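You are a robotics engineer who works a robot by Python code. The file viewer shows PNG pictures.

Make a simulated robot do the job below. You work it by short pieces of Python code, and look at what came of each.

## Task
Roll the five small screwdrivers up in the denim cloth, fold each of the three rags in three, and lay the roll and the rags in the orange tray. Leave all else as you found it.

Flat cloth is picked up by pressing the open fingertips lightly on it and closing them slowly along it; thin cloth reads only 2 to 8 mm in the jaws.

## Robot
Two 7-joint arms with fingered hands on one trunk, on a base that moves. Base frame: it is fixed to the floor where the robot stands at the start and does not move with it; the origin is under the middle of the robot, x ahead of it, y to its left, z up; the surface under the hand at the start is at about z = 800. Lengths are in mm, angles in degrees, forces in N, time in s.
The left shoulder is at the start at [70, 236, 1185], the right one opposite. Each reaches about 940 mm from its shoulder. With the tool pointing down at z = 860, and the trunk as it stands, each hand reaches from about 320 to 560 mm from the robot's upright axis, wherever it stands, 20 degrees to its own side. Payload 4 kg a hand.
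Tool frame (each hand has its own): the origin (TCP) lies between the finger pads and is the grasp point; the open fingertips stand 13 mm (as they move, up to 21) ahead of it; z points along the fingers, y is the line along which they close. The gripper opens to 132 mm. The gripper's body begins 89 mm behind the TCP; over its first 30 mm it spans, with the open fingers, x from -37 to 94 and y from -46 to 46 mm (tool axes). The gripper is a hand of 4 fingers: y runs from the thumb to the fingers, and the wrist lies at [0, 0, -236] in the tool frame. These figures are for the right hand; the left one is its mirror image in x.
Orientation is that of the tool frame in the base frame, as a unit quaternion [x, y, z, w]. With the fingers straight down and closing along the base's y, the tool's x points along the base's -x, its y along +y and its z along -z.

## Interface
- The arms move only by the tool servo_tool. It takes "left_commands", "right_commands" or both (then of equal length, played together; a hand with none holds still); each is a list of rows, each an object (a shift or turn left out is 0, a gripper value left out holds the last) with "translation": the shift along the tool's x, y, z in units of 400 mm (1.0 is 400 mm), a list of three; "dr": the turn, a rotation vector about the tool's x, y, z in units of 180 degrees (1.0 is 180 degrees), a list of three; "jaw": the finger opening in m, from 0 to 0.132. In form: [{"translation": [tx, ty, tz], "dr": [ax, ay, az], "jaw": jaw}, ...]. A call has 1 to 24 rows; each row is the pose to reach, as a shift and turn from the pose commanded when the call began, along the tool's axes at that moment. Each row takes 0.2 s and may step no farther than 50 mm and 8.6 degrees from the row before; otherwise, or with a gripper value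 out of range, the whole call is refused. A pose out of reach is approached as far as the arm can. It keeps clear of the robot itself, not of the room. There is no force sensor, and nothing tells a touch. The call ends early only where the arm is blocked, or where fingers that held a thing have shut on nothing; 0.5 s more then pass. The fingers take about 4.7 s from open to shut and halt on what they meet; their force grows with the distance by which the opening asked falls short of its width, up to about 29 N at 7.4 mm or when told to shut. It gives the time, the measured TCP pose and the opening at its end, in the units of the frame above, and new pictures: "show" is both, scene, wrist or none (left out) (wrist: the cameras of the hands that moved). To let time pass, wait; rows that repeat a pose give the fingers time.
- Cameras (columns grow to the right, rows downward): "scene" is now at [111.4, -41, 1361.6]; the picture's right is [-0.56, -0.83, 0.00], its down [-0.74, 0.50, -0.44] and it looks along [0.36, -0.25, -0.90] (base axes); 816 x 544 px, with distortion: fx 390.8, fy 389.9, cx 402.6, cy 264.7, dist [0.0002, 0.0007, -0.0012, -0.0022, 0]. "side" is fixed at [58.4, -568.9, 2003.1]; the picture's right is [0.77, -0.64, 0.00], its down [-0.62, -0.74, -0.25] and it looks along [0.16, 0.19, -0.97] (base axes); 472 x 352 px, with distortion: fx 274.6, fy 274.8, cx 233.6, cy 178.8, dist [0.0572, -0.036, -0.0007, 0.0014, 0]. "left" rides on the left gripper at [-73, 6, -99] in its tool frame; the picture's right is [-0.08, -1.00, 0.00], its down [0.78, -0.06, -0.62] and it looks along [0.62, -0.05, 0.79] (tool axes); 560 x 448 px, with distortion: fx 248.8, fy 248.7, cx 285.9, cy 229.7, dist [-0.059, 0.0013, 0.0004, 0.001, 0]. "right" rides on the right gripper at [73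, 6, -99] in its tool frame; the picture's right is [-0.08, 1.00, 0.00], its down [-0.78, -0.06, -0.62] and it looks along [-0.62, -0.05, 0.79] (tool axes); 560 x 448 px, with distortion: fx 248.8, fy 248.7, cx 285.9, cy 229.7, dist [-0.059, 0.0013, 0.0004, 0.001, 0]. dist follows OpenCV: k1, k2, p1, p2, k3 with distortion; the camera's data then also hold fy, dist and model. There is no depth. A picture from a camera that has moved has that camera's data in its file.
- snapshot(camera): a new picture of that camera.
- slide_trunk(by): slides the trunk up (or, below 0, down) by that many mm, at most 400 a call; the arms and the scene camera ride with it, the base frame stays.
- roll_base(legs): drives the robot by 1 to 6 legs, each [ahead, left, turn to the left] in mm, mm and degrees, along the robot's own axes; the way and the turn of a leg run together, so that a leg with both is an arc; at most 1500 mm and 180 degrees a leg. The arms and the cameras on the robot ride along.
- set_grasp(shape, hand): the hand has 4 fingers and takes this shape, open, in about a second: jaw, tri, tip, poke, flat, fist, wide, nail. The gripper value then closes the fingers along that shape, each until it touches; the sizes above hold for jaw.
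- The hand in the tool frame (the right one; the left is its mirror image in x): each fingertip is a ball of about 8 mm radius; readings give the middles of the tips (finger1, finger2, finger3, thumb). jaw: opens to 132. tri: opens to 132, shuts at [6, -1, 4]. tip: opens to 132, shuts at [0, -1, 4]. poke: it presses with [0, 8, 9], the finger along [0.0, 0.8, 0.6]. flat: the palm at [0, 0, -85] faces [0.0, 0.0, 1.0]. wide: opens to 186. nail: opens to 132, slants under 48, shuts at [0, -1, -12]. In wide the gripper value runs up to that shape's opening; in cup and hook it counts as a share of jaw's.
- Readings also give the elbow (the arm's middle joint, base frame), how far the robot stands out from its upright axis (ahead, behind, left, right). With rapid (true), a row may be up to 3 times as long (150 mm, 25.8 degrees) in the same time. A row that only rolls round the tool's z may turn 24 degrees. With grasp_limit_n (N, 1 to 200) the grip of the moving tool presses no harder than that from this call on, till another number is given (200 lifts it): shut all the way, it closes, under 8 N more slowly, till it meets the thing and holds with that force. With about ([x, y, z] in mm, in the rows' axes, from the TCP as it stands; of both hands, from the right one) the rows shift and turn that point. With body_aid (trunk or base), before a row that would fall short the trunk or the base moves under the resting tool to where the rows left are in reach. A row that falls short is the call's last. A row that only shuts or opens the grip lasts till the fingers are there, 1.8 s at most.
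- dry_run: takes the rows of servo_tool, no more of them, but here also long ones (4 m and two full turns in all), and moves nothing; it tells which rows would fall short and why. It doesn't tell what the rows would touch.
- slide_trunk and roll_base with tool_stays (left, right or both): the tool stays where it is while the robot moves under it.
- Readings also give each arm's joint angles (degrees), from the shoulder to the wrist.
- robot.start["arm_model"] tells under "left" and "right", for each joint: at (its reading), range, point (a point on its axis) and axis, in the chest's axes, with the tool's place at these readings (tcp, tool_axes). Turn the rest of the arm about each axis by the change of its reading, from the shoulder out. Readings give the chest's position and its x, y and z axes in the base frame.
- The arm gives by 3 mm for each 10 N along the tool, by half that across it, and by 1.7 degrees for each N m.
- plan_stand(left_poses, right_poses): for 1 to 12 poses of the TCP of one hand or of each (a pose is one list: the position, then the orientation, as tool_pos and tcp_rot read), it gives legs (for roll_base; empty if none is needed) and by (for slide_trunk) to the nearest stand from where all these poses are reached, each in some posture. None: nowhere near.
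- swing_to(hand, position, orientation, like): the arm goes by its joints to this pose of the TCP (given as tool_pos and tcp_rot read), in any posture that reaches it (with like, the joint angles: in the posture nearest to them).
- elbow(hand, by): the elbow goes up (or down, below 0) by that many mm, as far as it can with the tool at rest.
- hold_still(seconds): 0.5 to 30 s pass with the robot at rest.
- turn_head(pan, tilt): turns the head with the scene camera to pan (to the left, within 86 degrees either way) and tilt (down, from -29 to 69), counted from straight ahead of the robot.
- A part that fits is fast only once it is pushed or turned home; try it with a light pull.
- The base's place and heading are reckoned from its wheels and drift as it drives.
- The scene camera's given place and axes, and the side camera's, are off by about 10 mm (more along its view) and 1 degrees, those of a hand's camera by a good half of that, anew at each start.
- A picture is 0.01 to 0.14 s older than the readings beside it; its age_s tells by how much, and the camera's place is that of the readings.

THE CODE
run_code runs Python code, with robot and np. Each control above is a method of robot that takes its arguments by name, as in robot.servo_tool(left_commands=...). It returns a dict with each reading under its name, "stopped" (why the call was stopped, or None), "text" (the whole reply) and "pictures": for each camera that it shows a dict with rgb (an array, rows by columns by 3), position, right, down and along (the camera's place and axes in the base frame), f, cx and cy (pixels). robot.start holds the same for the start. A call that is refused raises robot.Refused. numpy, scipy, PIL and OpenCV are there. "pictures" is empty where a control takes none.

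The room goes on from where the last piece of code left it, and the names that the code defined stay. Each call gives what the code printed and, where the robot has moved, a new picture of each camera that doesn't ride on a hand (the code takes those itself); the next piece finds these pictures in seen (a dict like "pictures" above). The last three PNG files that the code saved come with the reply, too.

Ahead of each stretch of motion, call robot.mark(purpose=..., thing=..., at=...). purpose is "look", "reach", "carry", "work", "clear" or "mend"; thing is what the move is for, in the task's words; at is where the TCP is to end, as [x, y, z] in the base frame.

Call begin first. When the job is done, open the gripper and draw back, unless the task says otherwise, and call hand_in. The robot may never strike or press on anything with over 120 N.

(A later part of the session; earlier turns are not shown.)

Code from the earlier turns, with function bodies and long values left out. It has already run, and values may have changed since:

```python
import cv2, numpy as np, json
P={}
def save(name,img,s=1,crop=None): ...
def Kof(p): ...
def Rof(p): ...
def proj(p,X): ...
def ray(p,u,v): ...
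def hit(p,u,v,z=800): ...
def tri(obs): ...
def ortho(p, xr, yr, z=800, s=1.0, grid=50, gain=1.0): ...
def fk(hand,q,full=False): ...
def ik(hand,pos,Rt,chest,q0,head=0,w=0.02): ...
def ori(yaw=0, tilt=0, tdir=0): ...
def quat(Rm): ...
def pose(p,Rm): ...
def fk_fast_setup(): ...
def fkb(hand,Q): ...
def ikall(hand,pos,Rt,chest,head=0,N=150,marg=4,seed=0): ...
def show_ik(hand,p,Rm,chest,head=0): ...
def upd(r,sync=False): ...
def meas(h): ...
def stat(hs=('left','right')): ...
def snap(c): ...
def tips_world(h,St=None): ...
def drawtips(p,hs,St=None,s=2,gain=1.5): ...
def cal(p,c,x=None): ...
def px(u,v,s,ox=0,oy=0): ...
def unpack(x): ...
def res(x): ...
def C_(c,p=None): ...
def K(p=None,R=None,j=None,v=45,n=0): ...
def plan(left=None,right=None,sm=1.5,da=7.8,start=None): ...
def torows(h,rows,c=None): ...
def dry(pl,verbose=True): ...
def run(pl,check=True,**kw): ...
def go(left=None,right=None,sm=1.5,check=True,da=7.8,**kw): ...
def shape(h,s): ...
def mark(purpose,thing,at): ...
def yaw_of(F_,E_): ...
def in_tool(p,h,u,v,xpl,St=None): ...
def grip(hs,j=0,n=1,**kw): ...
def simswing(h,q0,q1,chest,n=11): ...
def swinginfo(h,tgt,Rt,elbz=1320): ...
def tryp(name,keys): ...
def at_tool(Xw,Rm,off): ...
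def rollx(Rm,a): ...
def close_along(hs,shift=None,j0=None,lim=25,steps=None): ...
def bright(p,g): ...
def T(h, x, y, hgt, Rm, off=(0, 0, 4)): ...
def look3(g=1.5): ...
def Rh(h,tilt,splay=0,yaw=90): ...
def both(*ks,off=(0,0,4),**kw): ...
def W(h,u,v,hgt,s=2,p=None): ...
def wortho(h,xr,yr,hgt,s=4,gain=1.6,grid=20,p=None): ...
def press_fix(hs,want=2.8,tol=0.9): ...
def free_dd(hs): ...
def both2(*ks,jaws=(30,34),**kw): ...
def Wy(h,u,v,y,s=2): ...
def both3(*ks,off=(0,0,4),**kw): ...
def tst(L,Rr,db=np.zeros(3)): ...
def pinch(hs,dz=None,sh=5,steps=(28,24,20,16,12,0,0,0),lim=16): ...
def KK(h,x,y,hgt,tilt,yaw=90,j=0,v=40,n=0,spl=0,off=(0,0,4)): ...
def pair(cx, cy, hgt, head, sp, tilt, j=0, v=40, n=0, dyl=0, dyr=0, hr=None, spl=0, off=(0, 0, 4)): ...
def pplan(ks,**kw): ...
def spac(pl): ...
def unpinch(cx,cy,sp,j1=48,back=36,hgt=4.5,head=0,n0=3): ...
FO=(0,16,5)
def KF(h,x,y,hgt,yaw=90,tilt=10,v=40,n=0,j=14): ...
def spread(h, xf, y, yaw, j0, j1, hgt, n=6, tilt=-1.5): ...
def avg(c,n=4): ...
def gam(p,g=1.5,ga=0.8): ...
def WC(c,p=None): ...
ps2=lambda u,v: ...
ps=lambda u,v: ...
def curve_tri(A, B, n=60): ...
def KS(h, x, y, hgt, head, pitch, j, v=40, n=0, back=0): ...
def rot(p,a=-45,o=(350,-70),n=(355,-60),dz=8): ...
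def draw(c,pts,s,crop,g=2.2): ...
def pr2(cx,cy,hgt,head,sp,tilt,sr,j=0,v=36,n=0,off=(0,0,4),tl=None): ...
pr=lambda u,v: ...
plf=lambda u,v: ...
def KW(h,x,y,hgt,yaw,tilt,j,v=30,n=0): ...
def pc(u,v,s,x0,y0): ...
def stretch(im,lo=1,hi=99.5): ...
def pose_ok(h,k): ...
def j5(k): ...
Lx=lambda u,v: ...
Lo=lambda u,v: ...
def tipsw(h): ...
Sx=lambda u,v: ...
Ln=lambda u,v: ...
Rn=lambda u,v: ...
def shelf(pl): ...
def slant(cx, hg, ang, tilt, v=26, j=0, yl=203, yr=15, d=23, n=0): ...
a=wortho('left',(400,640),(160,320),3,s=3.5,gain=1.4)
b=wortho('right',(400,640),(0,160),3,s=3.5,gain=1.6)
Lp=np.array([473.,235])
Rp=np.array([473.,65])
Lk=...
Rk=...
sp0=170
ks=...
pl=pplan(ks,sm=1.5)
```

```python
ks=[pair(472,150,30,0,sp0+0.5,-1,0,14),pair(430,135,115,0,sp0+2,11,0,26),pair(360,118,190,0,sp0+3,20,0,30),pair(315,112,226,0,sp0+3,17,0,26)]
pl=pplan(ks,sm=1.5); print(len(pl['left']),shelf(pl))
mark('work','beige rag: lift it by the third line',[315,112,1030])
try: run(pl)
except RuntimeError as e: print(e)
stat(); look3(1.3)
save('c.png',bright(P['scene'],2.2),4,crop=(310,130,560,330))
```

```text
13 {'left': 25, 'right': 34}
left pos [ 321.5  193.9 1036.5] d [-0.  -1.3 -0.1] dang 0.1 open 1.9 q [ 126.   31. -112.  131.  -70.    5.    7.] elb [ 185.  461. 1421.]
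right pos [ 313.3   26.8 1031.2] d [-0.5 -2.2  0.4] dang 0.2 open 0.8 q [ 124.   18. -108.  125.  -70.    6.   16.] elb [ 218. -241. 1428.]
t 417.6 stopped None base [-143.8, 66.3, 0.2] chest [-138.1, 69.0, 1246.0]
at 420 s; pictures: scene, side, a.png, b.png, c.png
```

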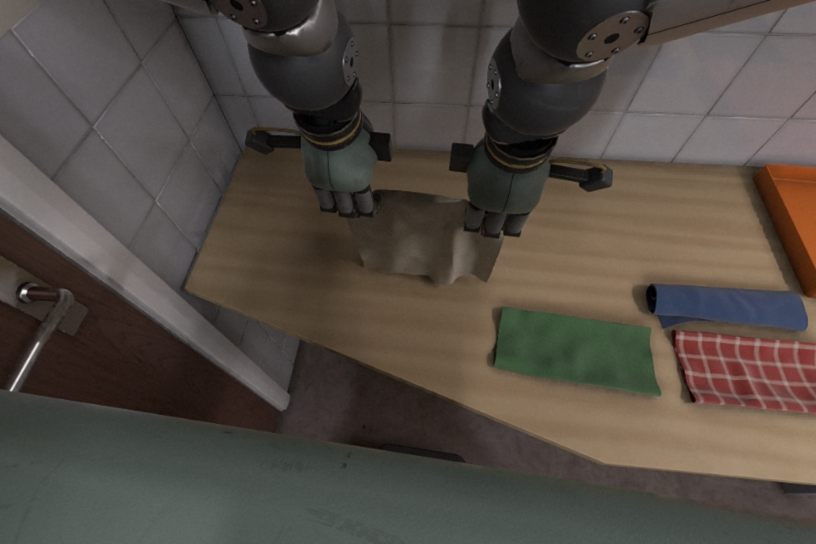

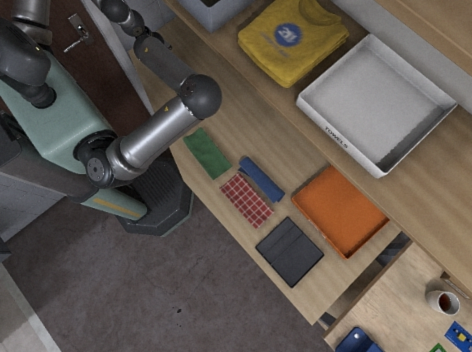

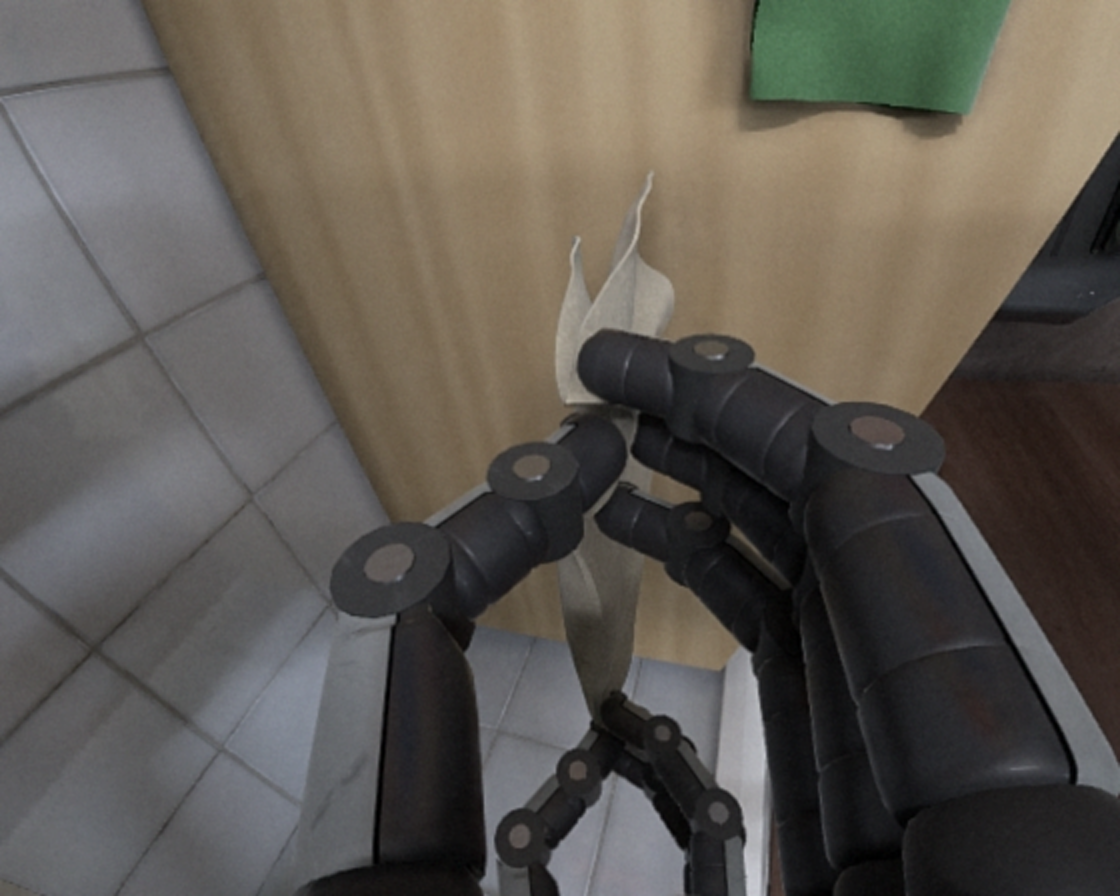

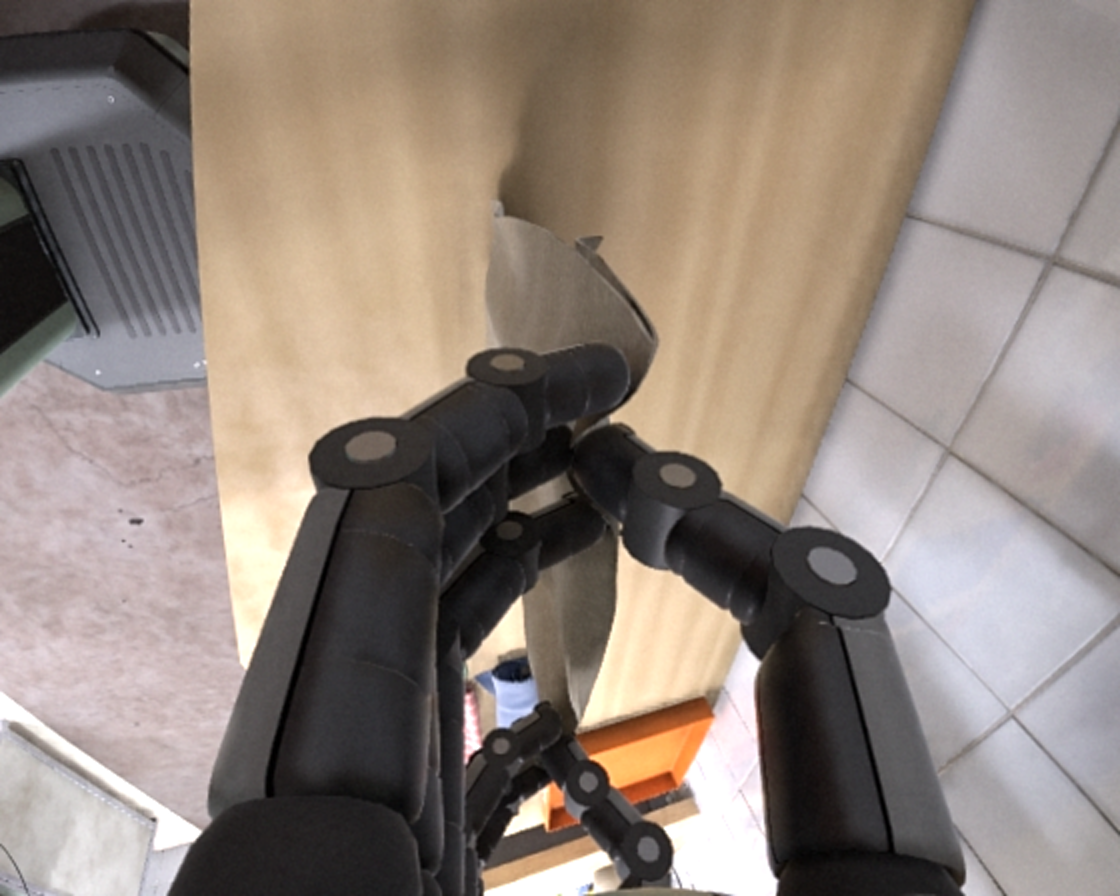

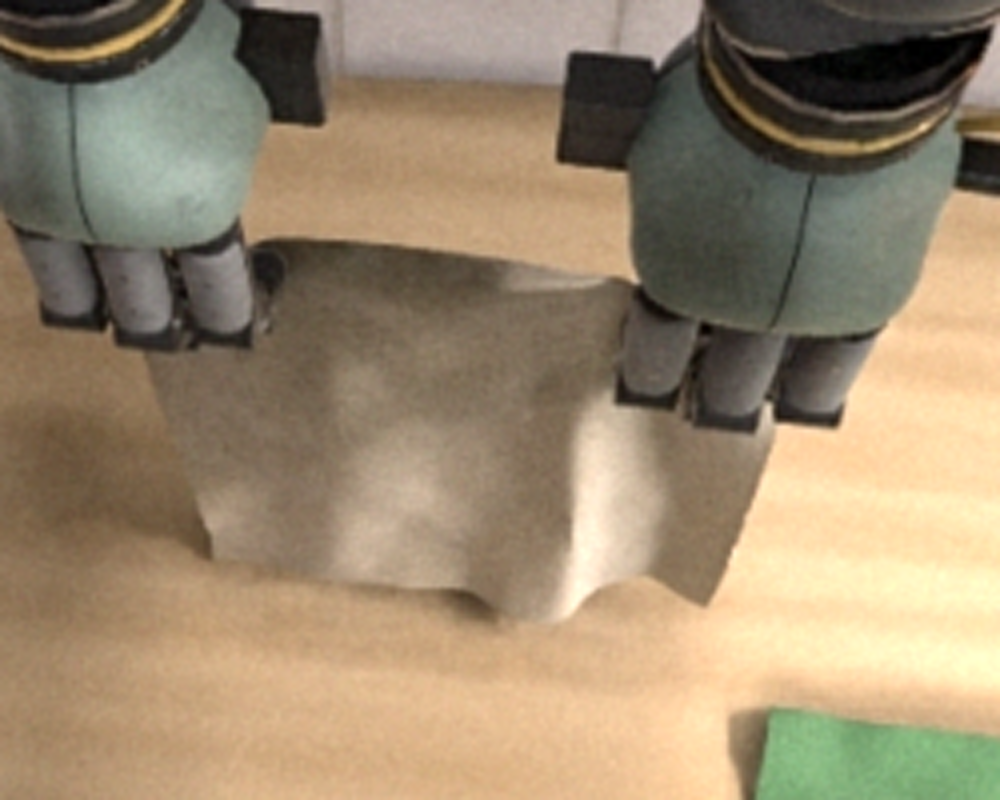

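```python
sp=sp0+2
ks=[pair(294,112,203,0,sp,14,0,20),pair(258,112,186,0,sp,9,0,22),pair(216,112,148,0,sp,2,0,24),pair(174,112,100,0,sp,-6,0,24)]
pl=pplan(ks,sm=1.5); print(len(pl['left']),spac(pl),shelf(pl))
mark('work','beige rag: lay the first third down',[174,112,904])
try: run(pl)
except RuntimeError as e: print(e)
stat(); look3(1.3)
a=wortho('left',(130,350),(110,280),2,s=3.5,gain=1.4); b=wortho('right',(130,350),(-50,120),2,s=3.5,gain=1.4)
save('c.png',np.hstack([a,b]))
```

```text
10 [172, 172, 172, 172, 172, 172, 172, 172, 172, 172] {'left': 53, 'right': 61}
left pos [181.8 193.  910.7] d [-0.3 -1.7 -0.1] dang 0.3 open 1.9 q [ 109.   29. -117.  136.  -65.    5.   13.] elb [ 229.  452. 1339.]
right pos [173.5  28.1 905. ] d [-0.9 -1.4  0. ] dang 0.3 open 0.8 q [ 106.   15. -112.  130.  -64.    6.   23.] elb [ 262. -227. 1333.]
t 422.6 stopped None base [-143.8, 66.3, 0.2] chest [-137.9, 69.1, 1246.6]
at 423 s; pictures: scene, side, a.png, b.png, c.png
```

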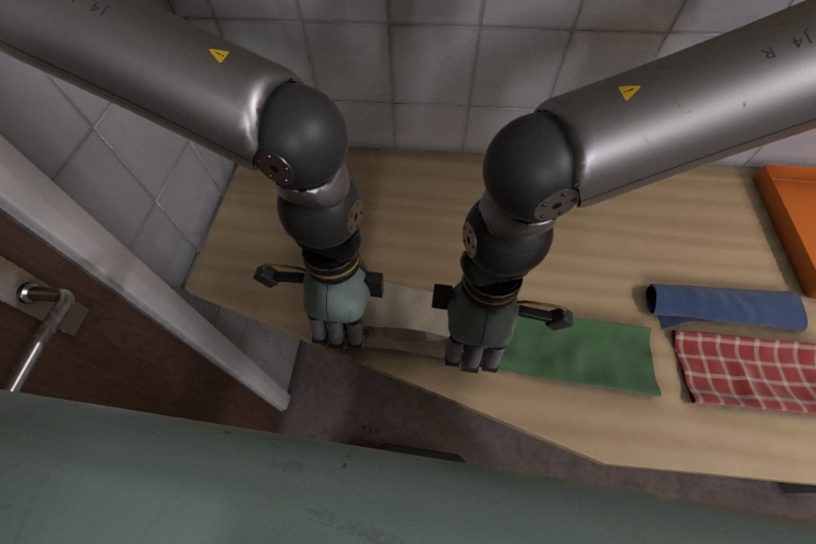

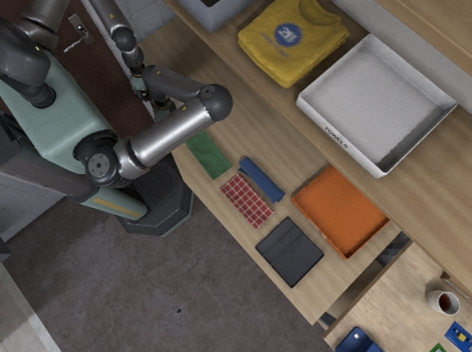

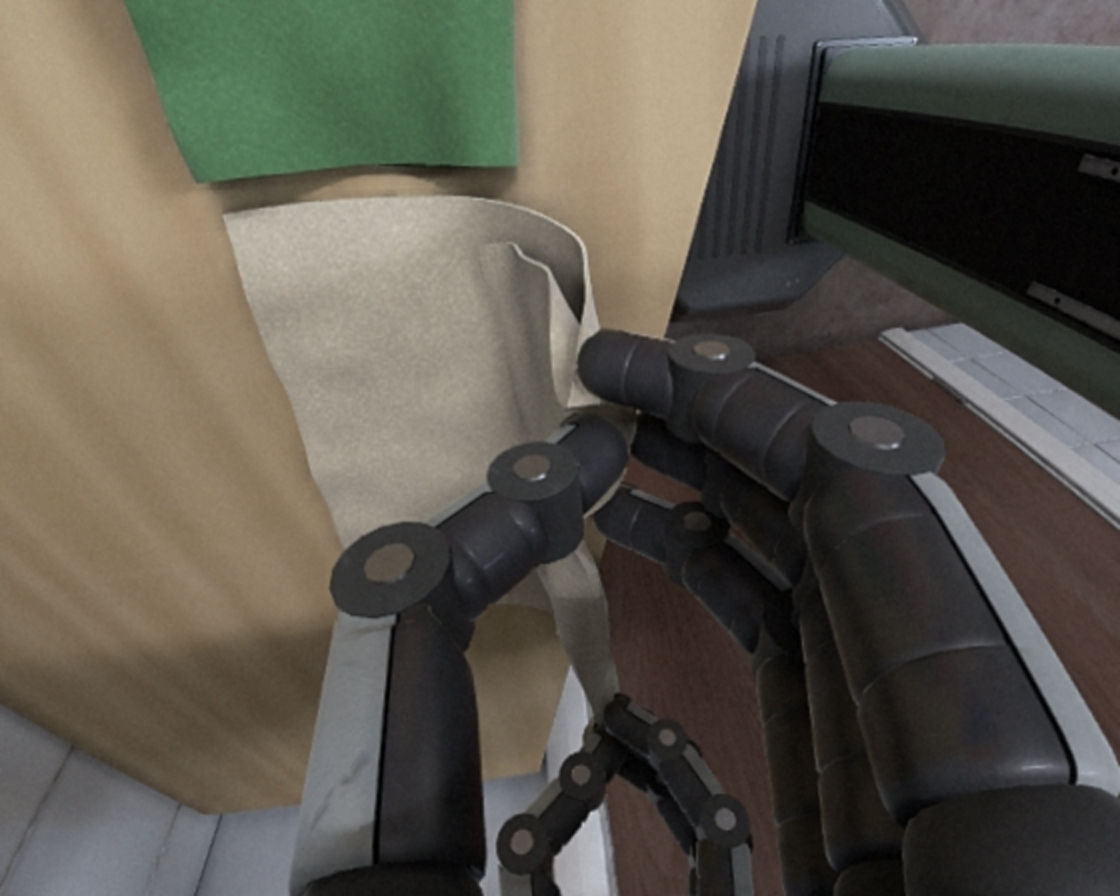

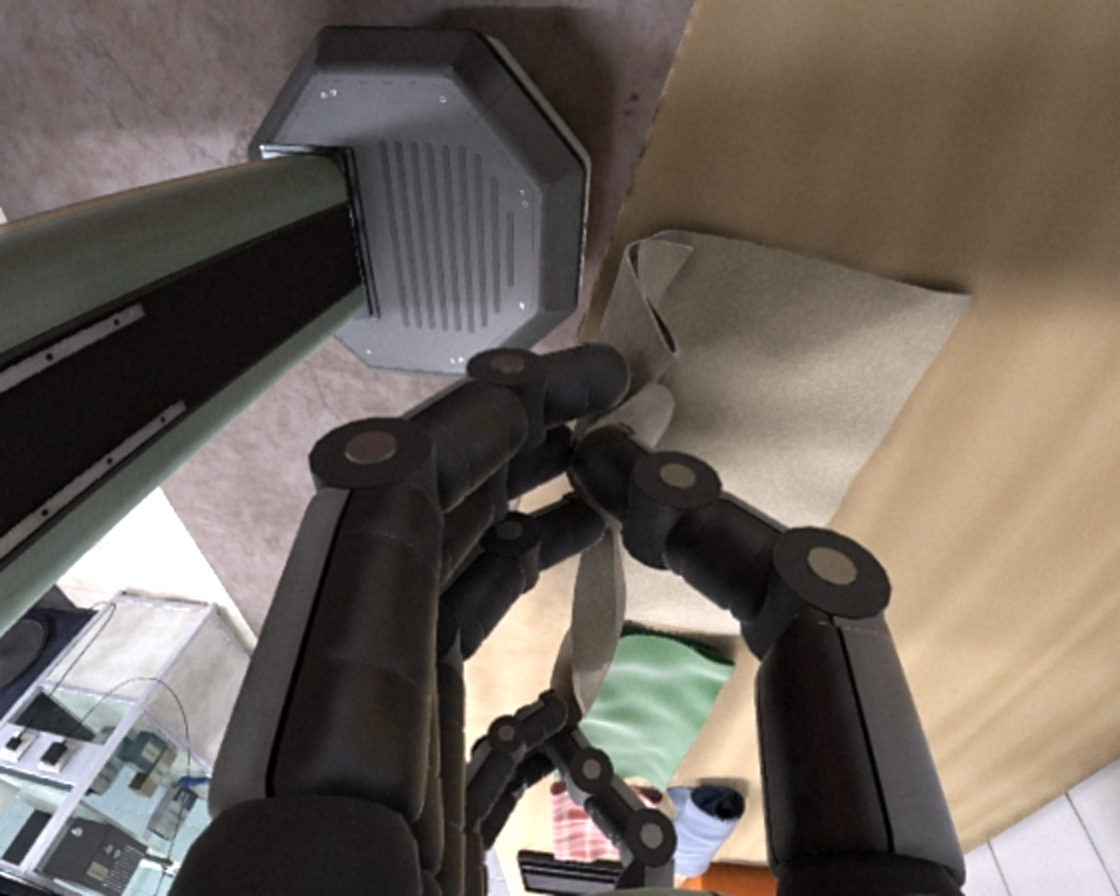

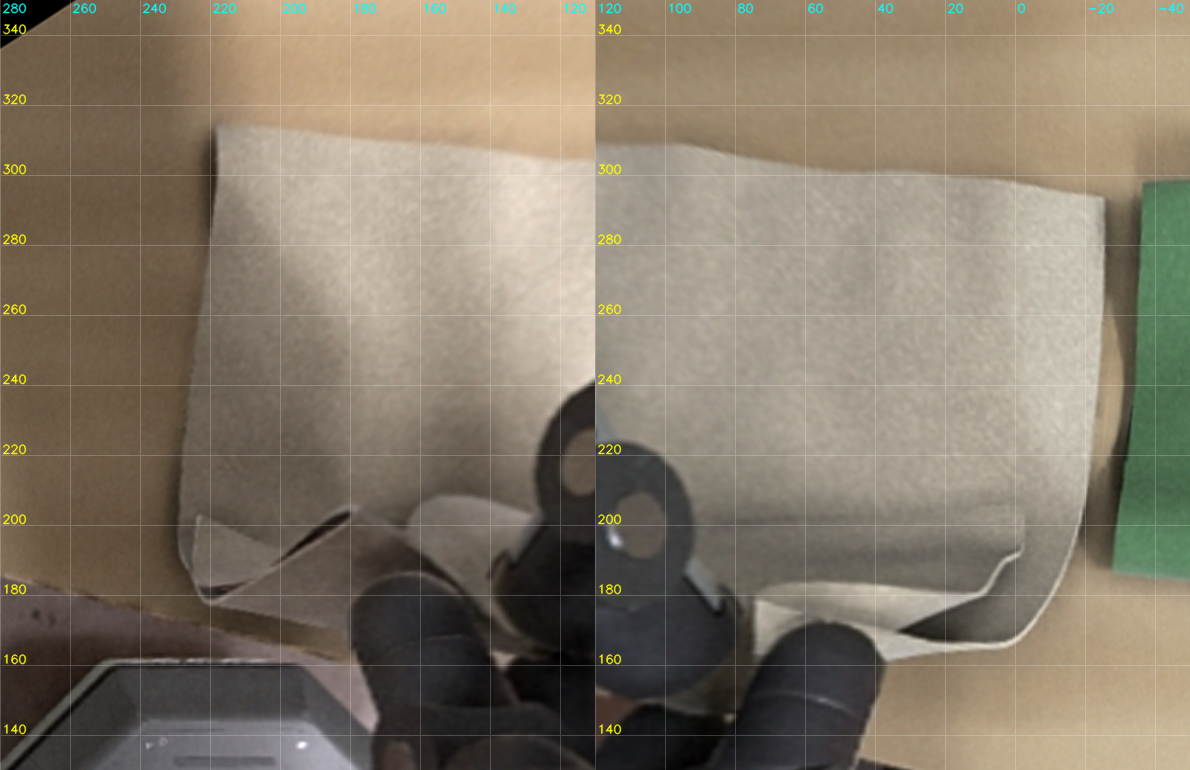

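```python
hd=-4.5
ks=[pair(200,109,103,-2,sp,-10,0,20),pair(240,104,85,hd,sp,-17,0,22),pair(270,101,55,hd,sp,-23,0,20),pair(284,99,32,hd,sp,-27,0,14),pair(289,98,19,hd,sp,-28,0,9)]
pl=pplan(ks,sm=1.3); print(len(pl['left']),spac(pl),shelf(pl),dry(pl))
mark('work','beige rag: fold over onto the first third',[289,98,823])
try: run(pl)
except RuntimeError as e: print(e)
stat(); look3(1.3)
save('c.png',ortho(C_('scene'),(120,420),(-120,300),z=812,s=2.5,gain=2.0))
```

```text
11 [172, 172, 172, 172, 172, 172, 172, 172, 172, 172, 172] {'left': 82, 'right': 94} True
left pos [305.8 178.5 829.4] d [ 0.5 -1.8  0.1] dang 0.4 open 1.9 q [  97.   11. -128.   82.  -67.   37.  -27.] elb [ 272.  347. 1270.]
right pos [284.4  14.2 824. ] d [ 0.3 -1.4  0.5] dang 0.3 open 1.1 q [  95.   10. -124.   86.  -62.   35.  -11.] elb [ 276. -202. 1260.]
t 425.5 stopped None base [-143.8, 66.3, 0.2] chest [-136.7, 68.4, 1245.8]
at 425 s; pictures: scene, side, a.png, b.png, c.png
```

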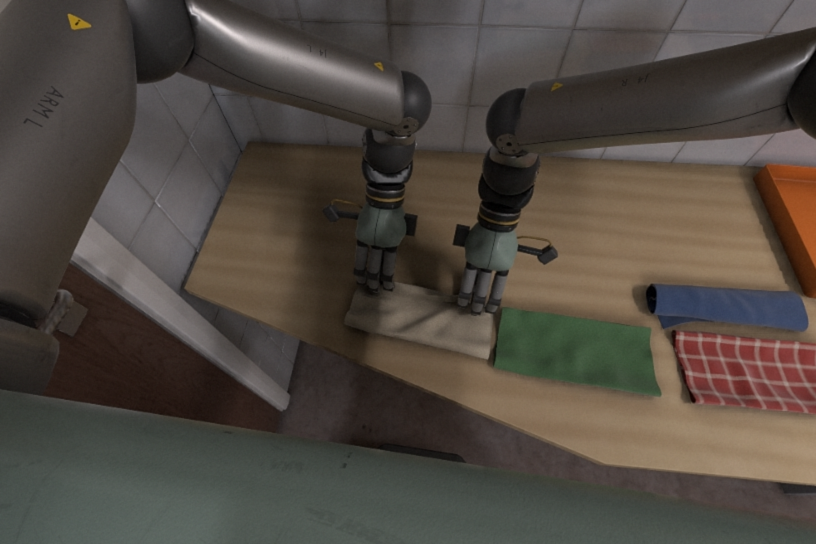

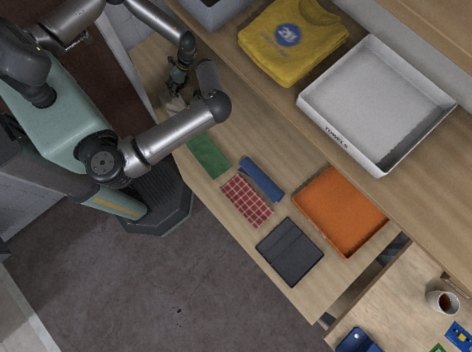

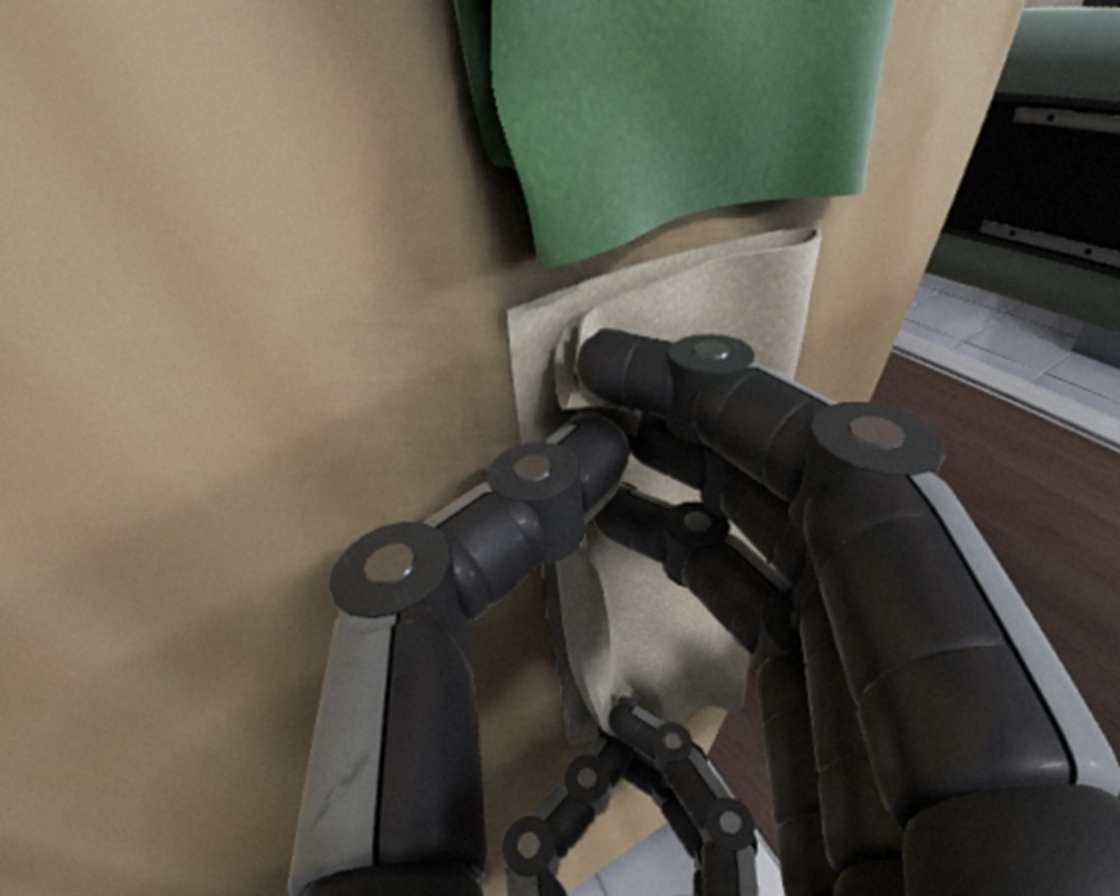

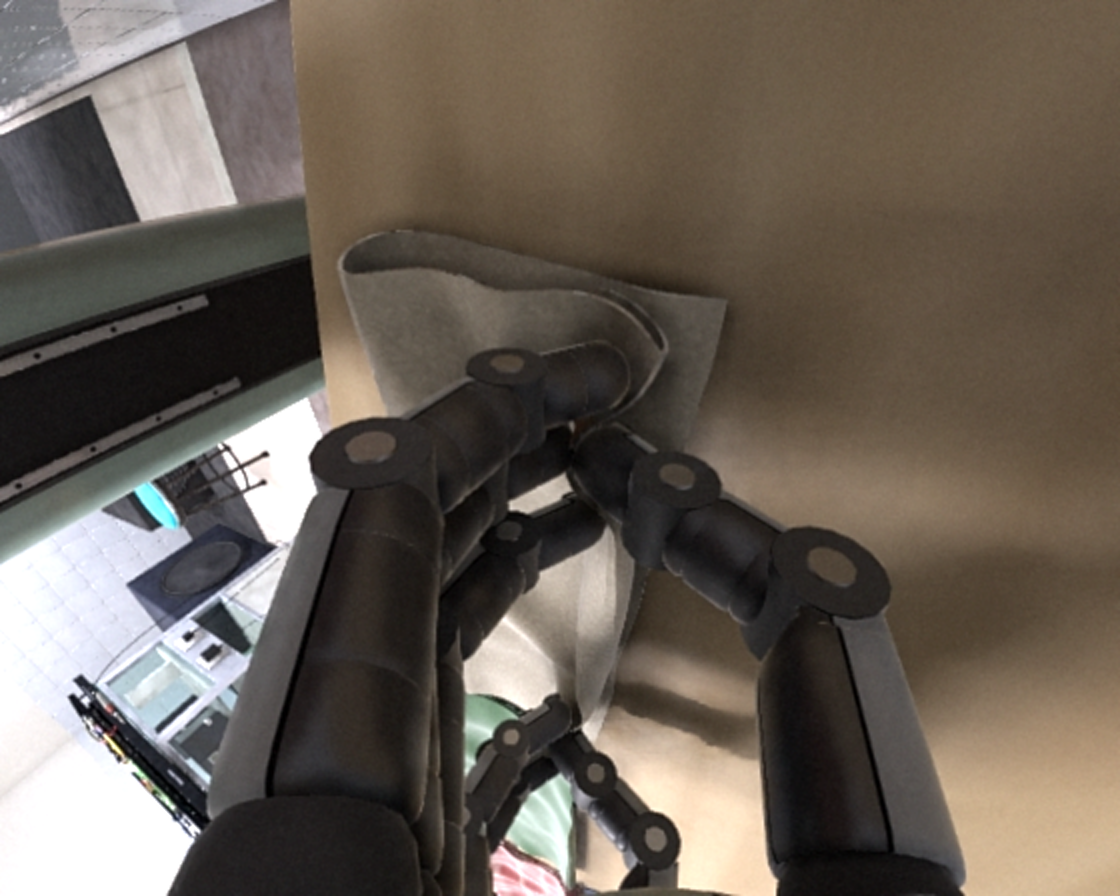

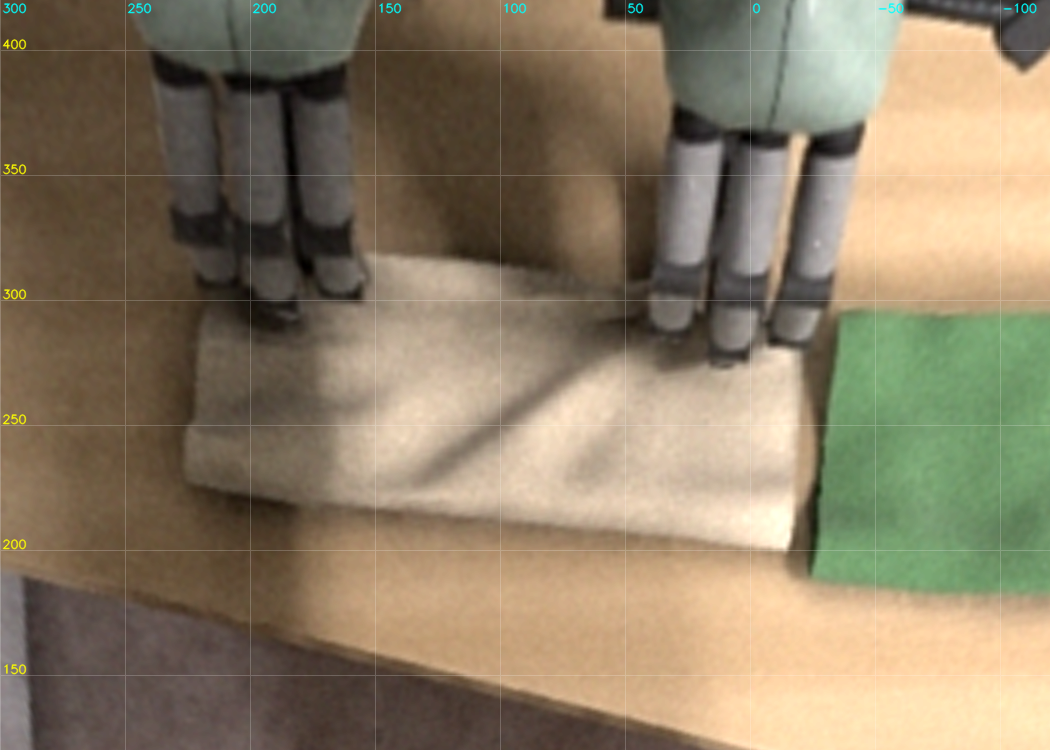

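```python
ks=[pair(289,98,18,hd,sp,-28,14,10,2.5),
    pair(286,97,17,hd,sp,-10,14,10,0,off=FO),
    pair(289,97,10,hd,sp,8,14,6,0,off=FO),
    pair(289,97,10,hd,sp,8,14,6,1,off=FO),
    pair(288,97,32,hd,sp,8,14,14,0,off=FO),
    pair(236,102,50,hd,sp,2,38,22,0)]
pl=pplan(ks,sm=1.0); print(len(pl['left']),spac(pl),dry(pl))
mark('clear','beige rag: press the fold and let go',[236,102,854])
try: run(pl)
except RuntimeError as e: print(e)
stat(); look3(1.3)
a=wortho('left',(150,350),(110,280),6,s=3.5,gain=1.4); b=wortho('right',(150,350),(-50,120),6,s=3.5,gain=1.4)
save('c.png',np.hstack([a,b]))
```

```text
14 [172, 172, 172, 172, 172, 172, 172, 172, 172, 172, 172, 172, 172, 172] True
left pos [250.4 182.9 860.6] d [ 0.1 -1.5 -0.2] dang 0.2 open 37.6 q [ 106.   24. -123.  126.  -60.   -6.    2.] elb [ 245.  426. 1318.]
right pos [229.1  18.5 854.7] d [-0.  -1.3 -0.3] dang 0.1 open 37.6 q [ 103.   13. -120.  124.  -61.   -5.   21.] elb [ 268. -219. 1310.]
t 429.9 stopped None base [-143.8, 66.3, 0.2] chest [-137.7, 68.7, 1244.9]
at 430 s; pictures: scene, side, a.png, b.png, c.png
```

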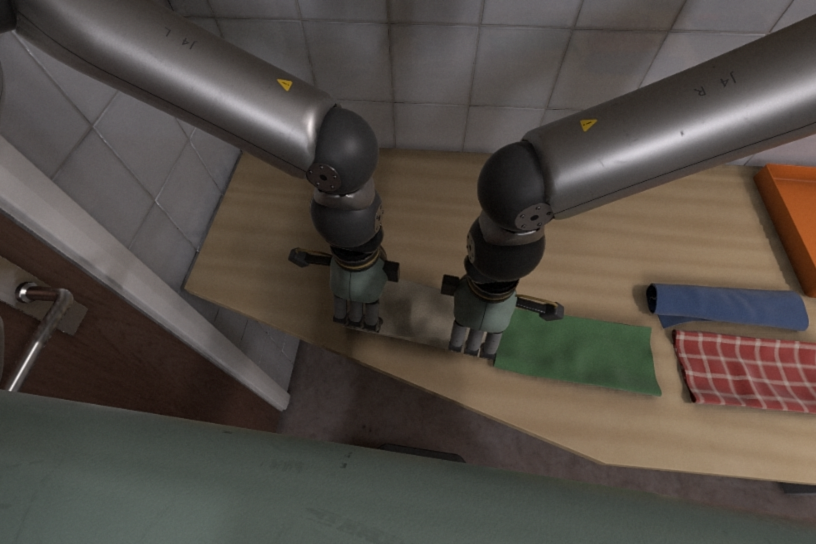

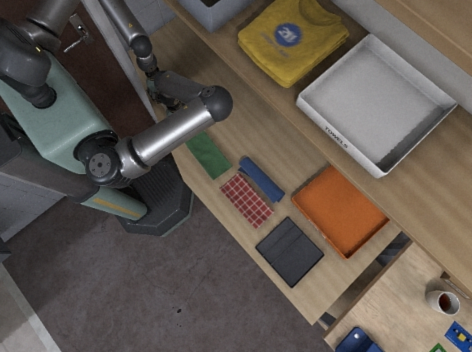

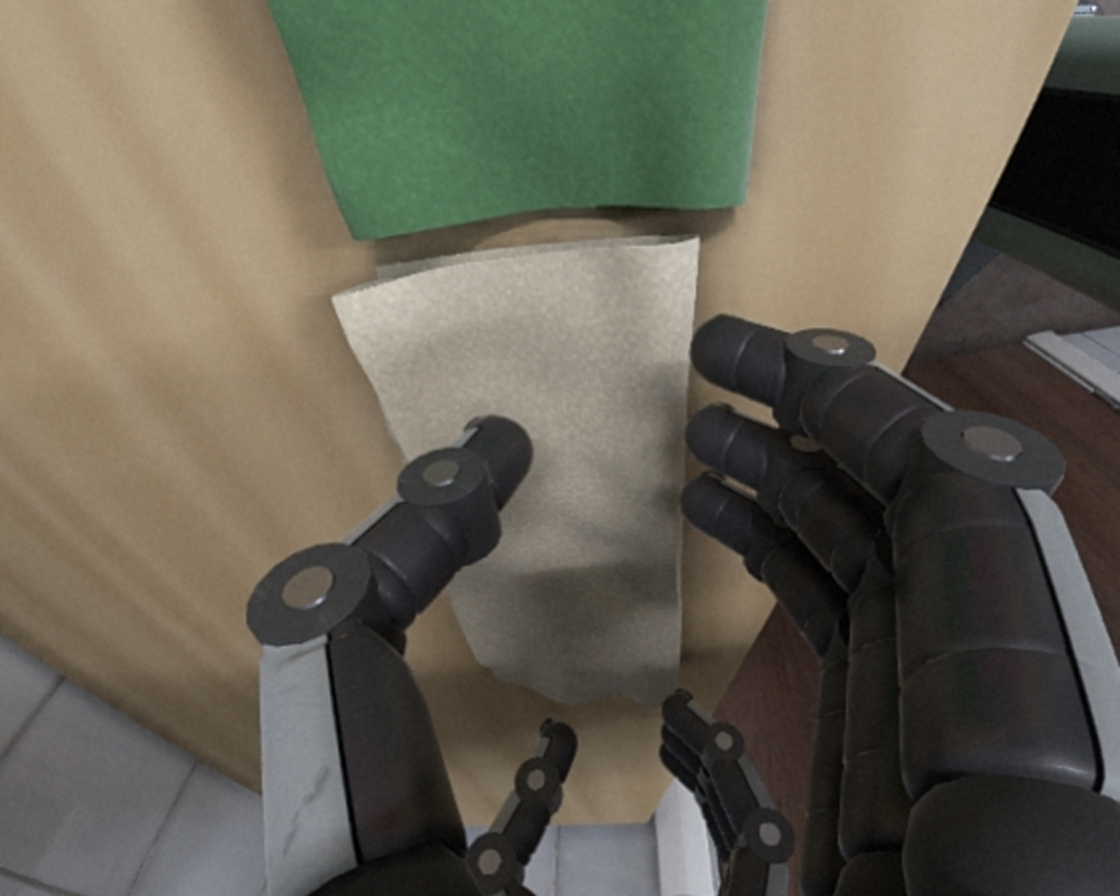

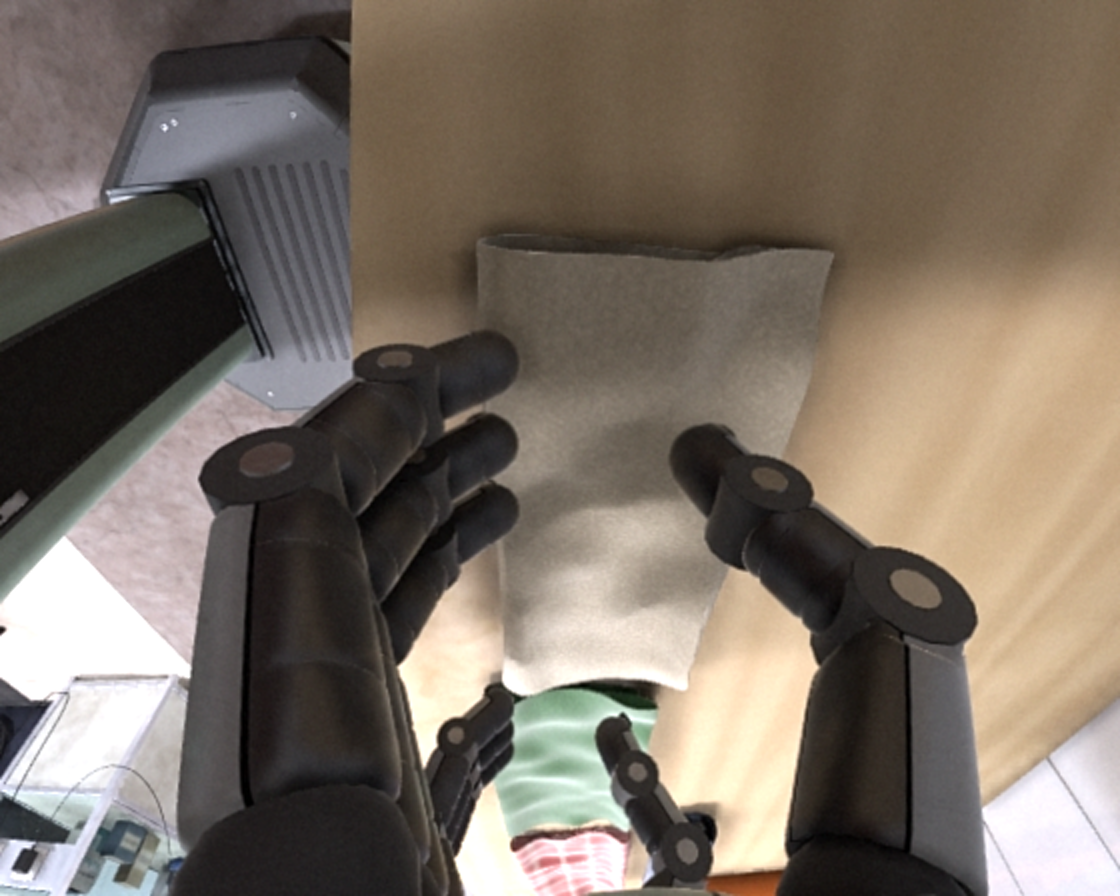

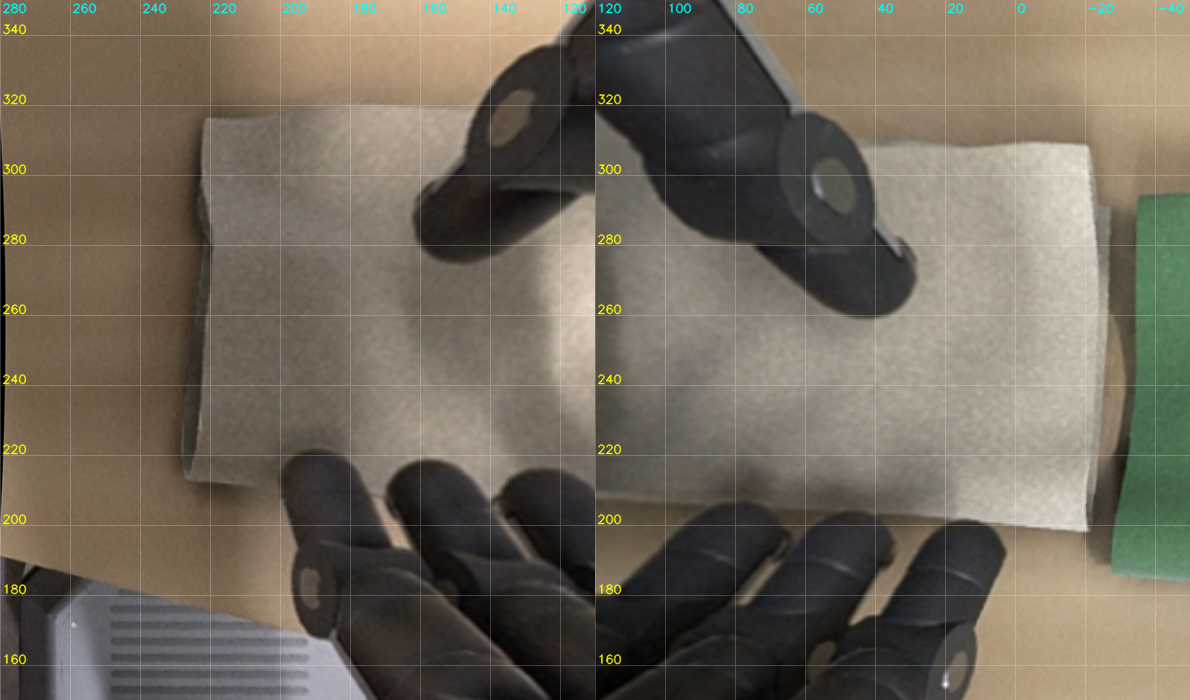

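```python
hd=-3.5
def edge_keys(Lf,Rf,hd,j=38,gap=12,hl=3.5,hr=5.5,tilt=1.5,pre=True):
    d=np.array([np.cos(np.radians(hd)),np.sin(np.radians(hd))]); out=[]
    for h,f,hg in(('left',Lf,hl),('right',Rf,hr)):
        q=np.array(f)-d*gap
        out.append([KW(h,*q,24,90+hd,tilt,j,16),KW(h,*q,hg,90+hd,tilt,j,8)])
    return out
Lk,Rk=edge_keys((210,184),(201,21),hd)
pl=plan(Lk,Rk,sm=1.2); print(len(pl['left']),spac(pl),dry(pl))
mark('reach','beige rag: closed fold',[220,102,809])
try: run(pl)
except RuntimeError as e: print(e)
stat(); look3(1.3); print(tipsw('left').round(),tipsw('right').round())
```

```text
6 [170, 166, 163, 163, 163, 163] True
left pos [232.6 178.6 816.1] d [ 0.1 -1.2  0.1] dang 0.1 open 38.0 q [ 100.   22. -126.  124.  -58.  -12.    2.] elb [ 257.  412. 1285.]
right pos [215.9  22.7 814. ] d [ 0.1 -0.9  1.8] dang 0.5 open 38.0 q [  98.   11. -123.  121.  -60.  -11.   20.] elb [ 275. -205. 1278.]
t 431.5 stopped None base [-143.8, 66.3, 0.2] chest [-138.6, 68.8, 1249.2]
[[199. 206. 808.]
 [198. 183. 808.]
 [197. 161. 808.]
 [253. 180. 812.]] [[188.  -2. 811.]
 [189.  21. 811.]
 [191.  43. 811.]
 [244.  17. 815.]]
at 432 s; pictures: scene, side, a.png, b.png
```

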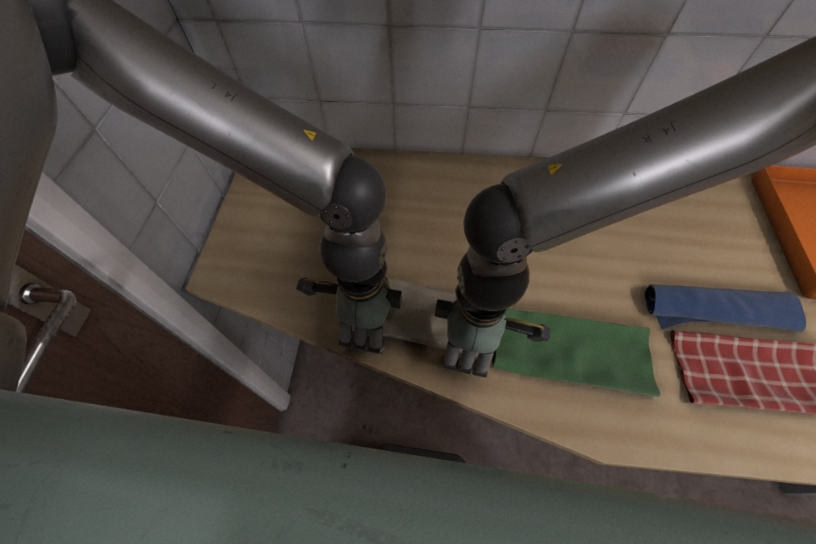

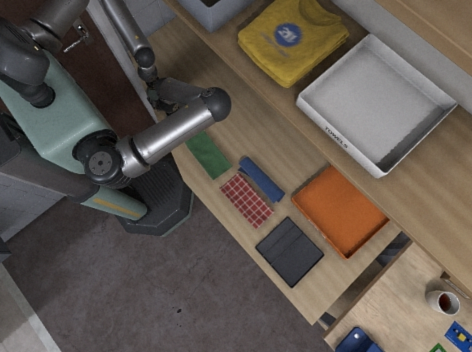

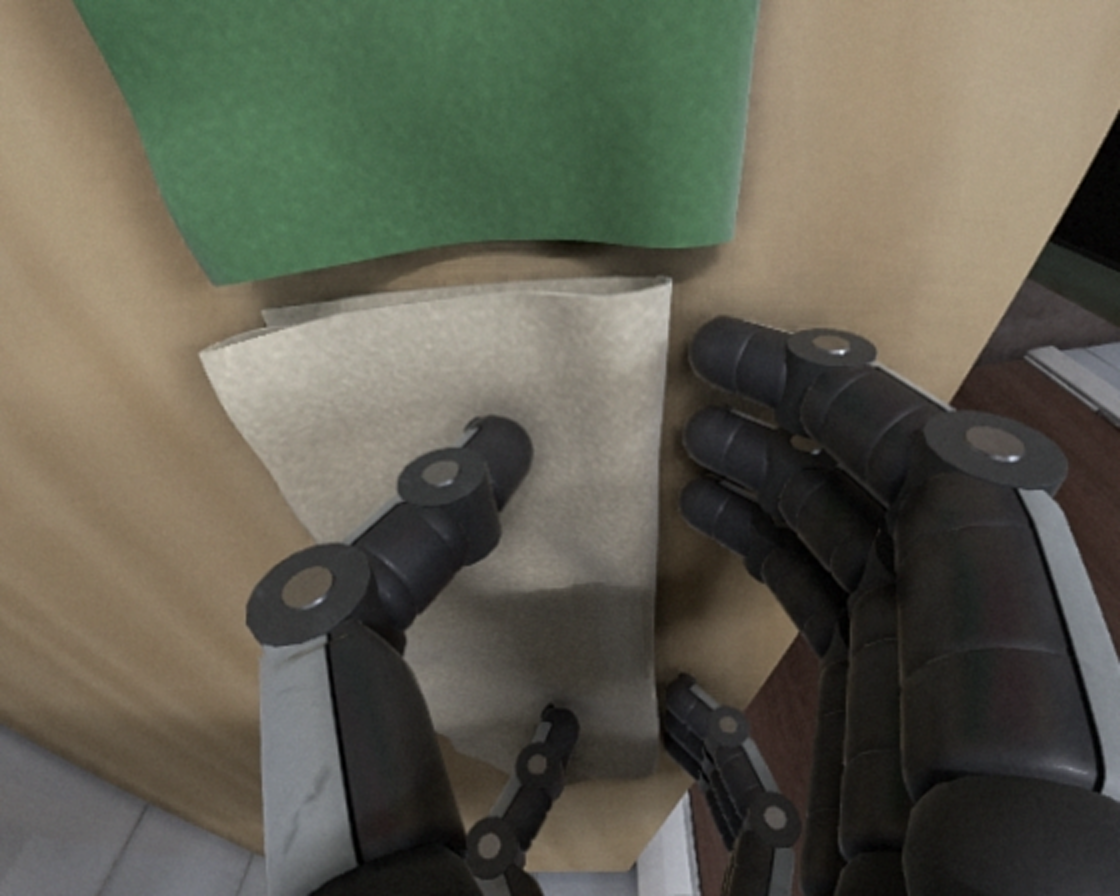

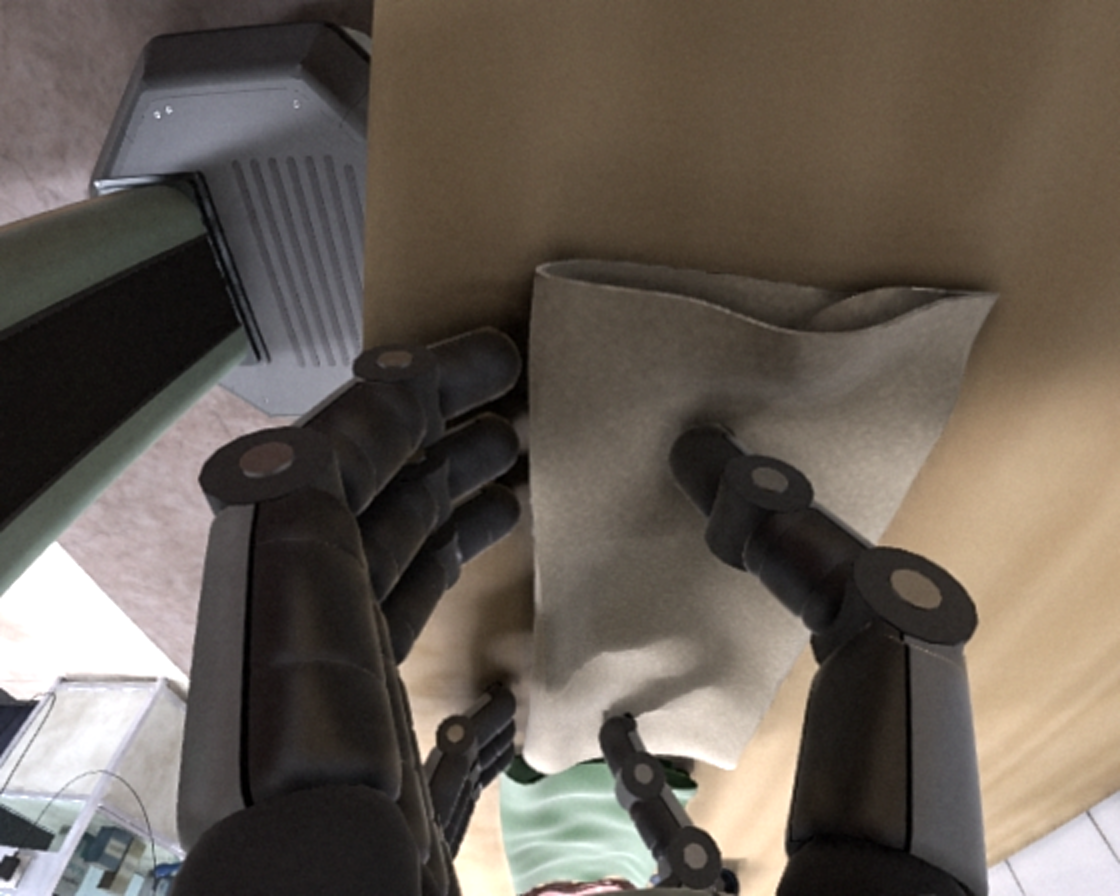

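```python
avg('left',10); avg('right',10)
save('b.png',stretch(P['left']['rgb'][115:190,255:510],1,99),5)
save('a.png',stretch(P['right']['rgb'][120:195,90:345],1,99),5)
```

```text
at 432 s; pictures: b.png, a.png
```

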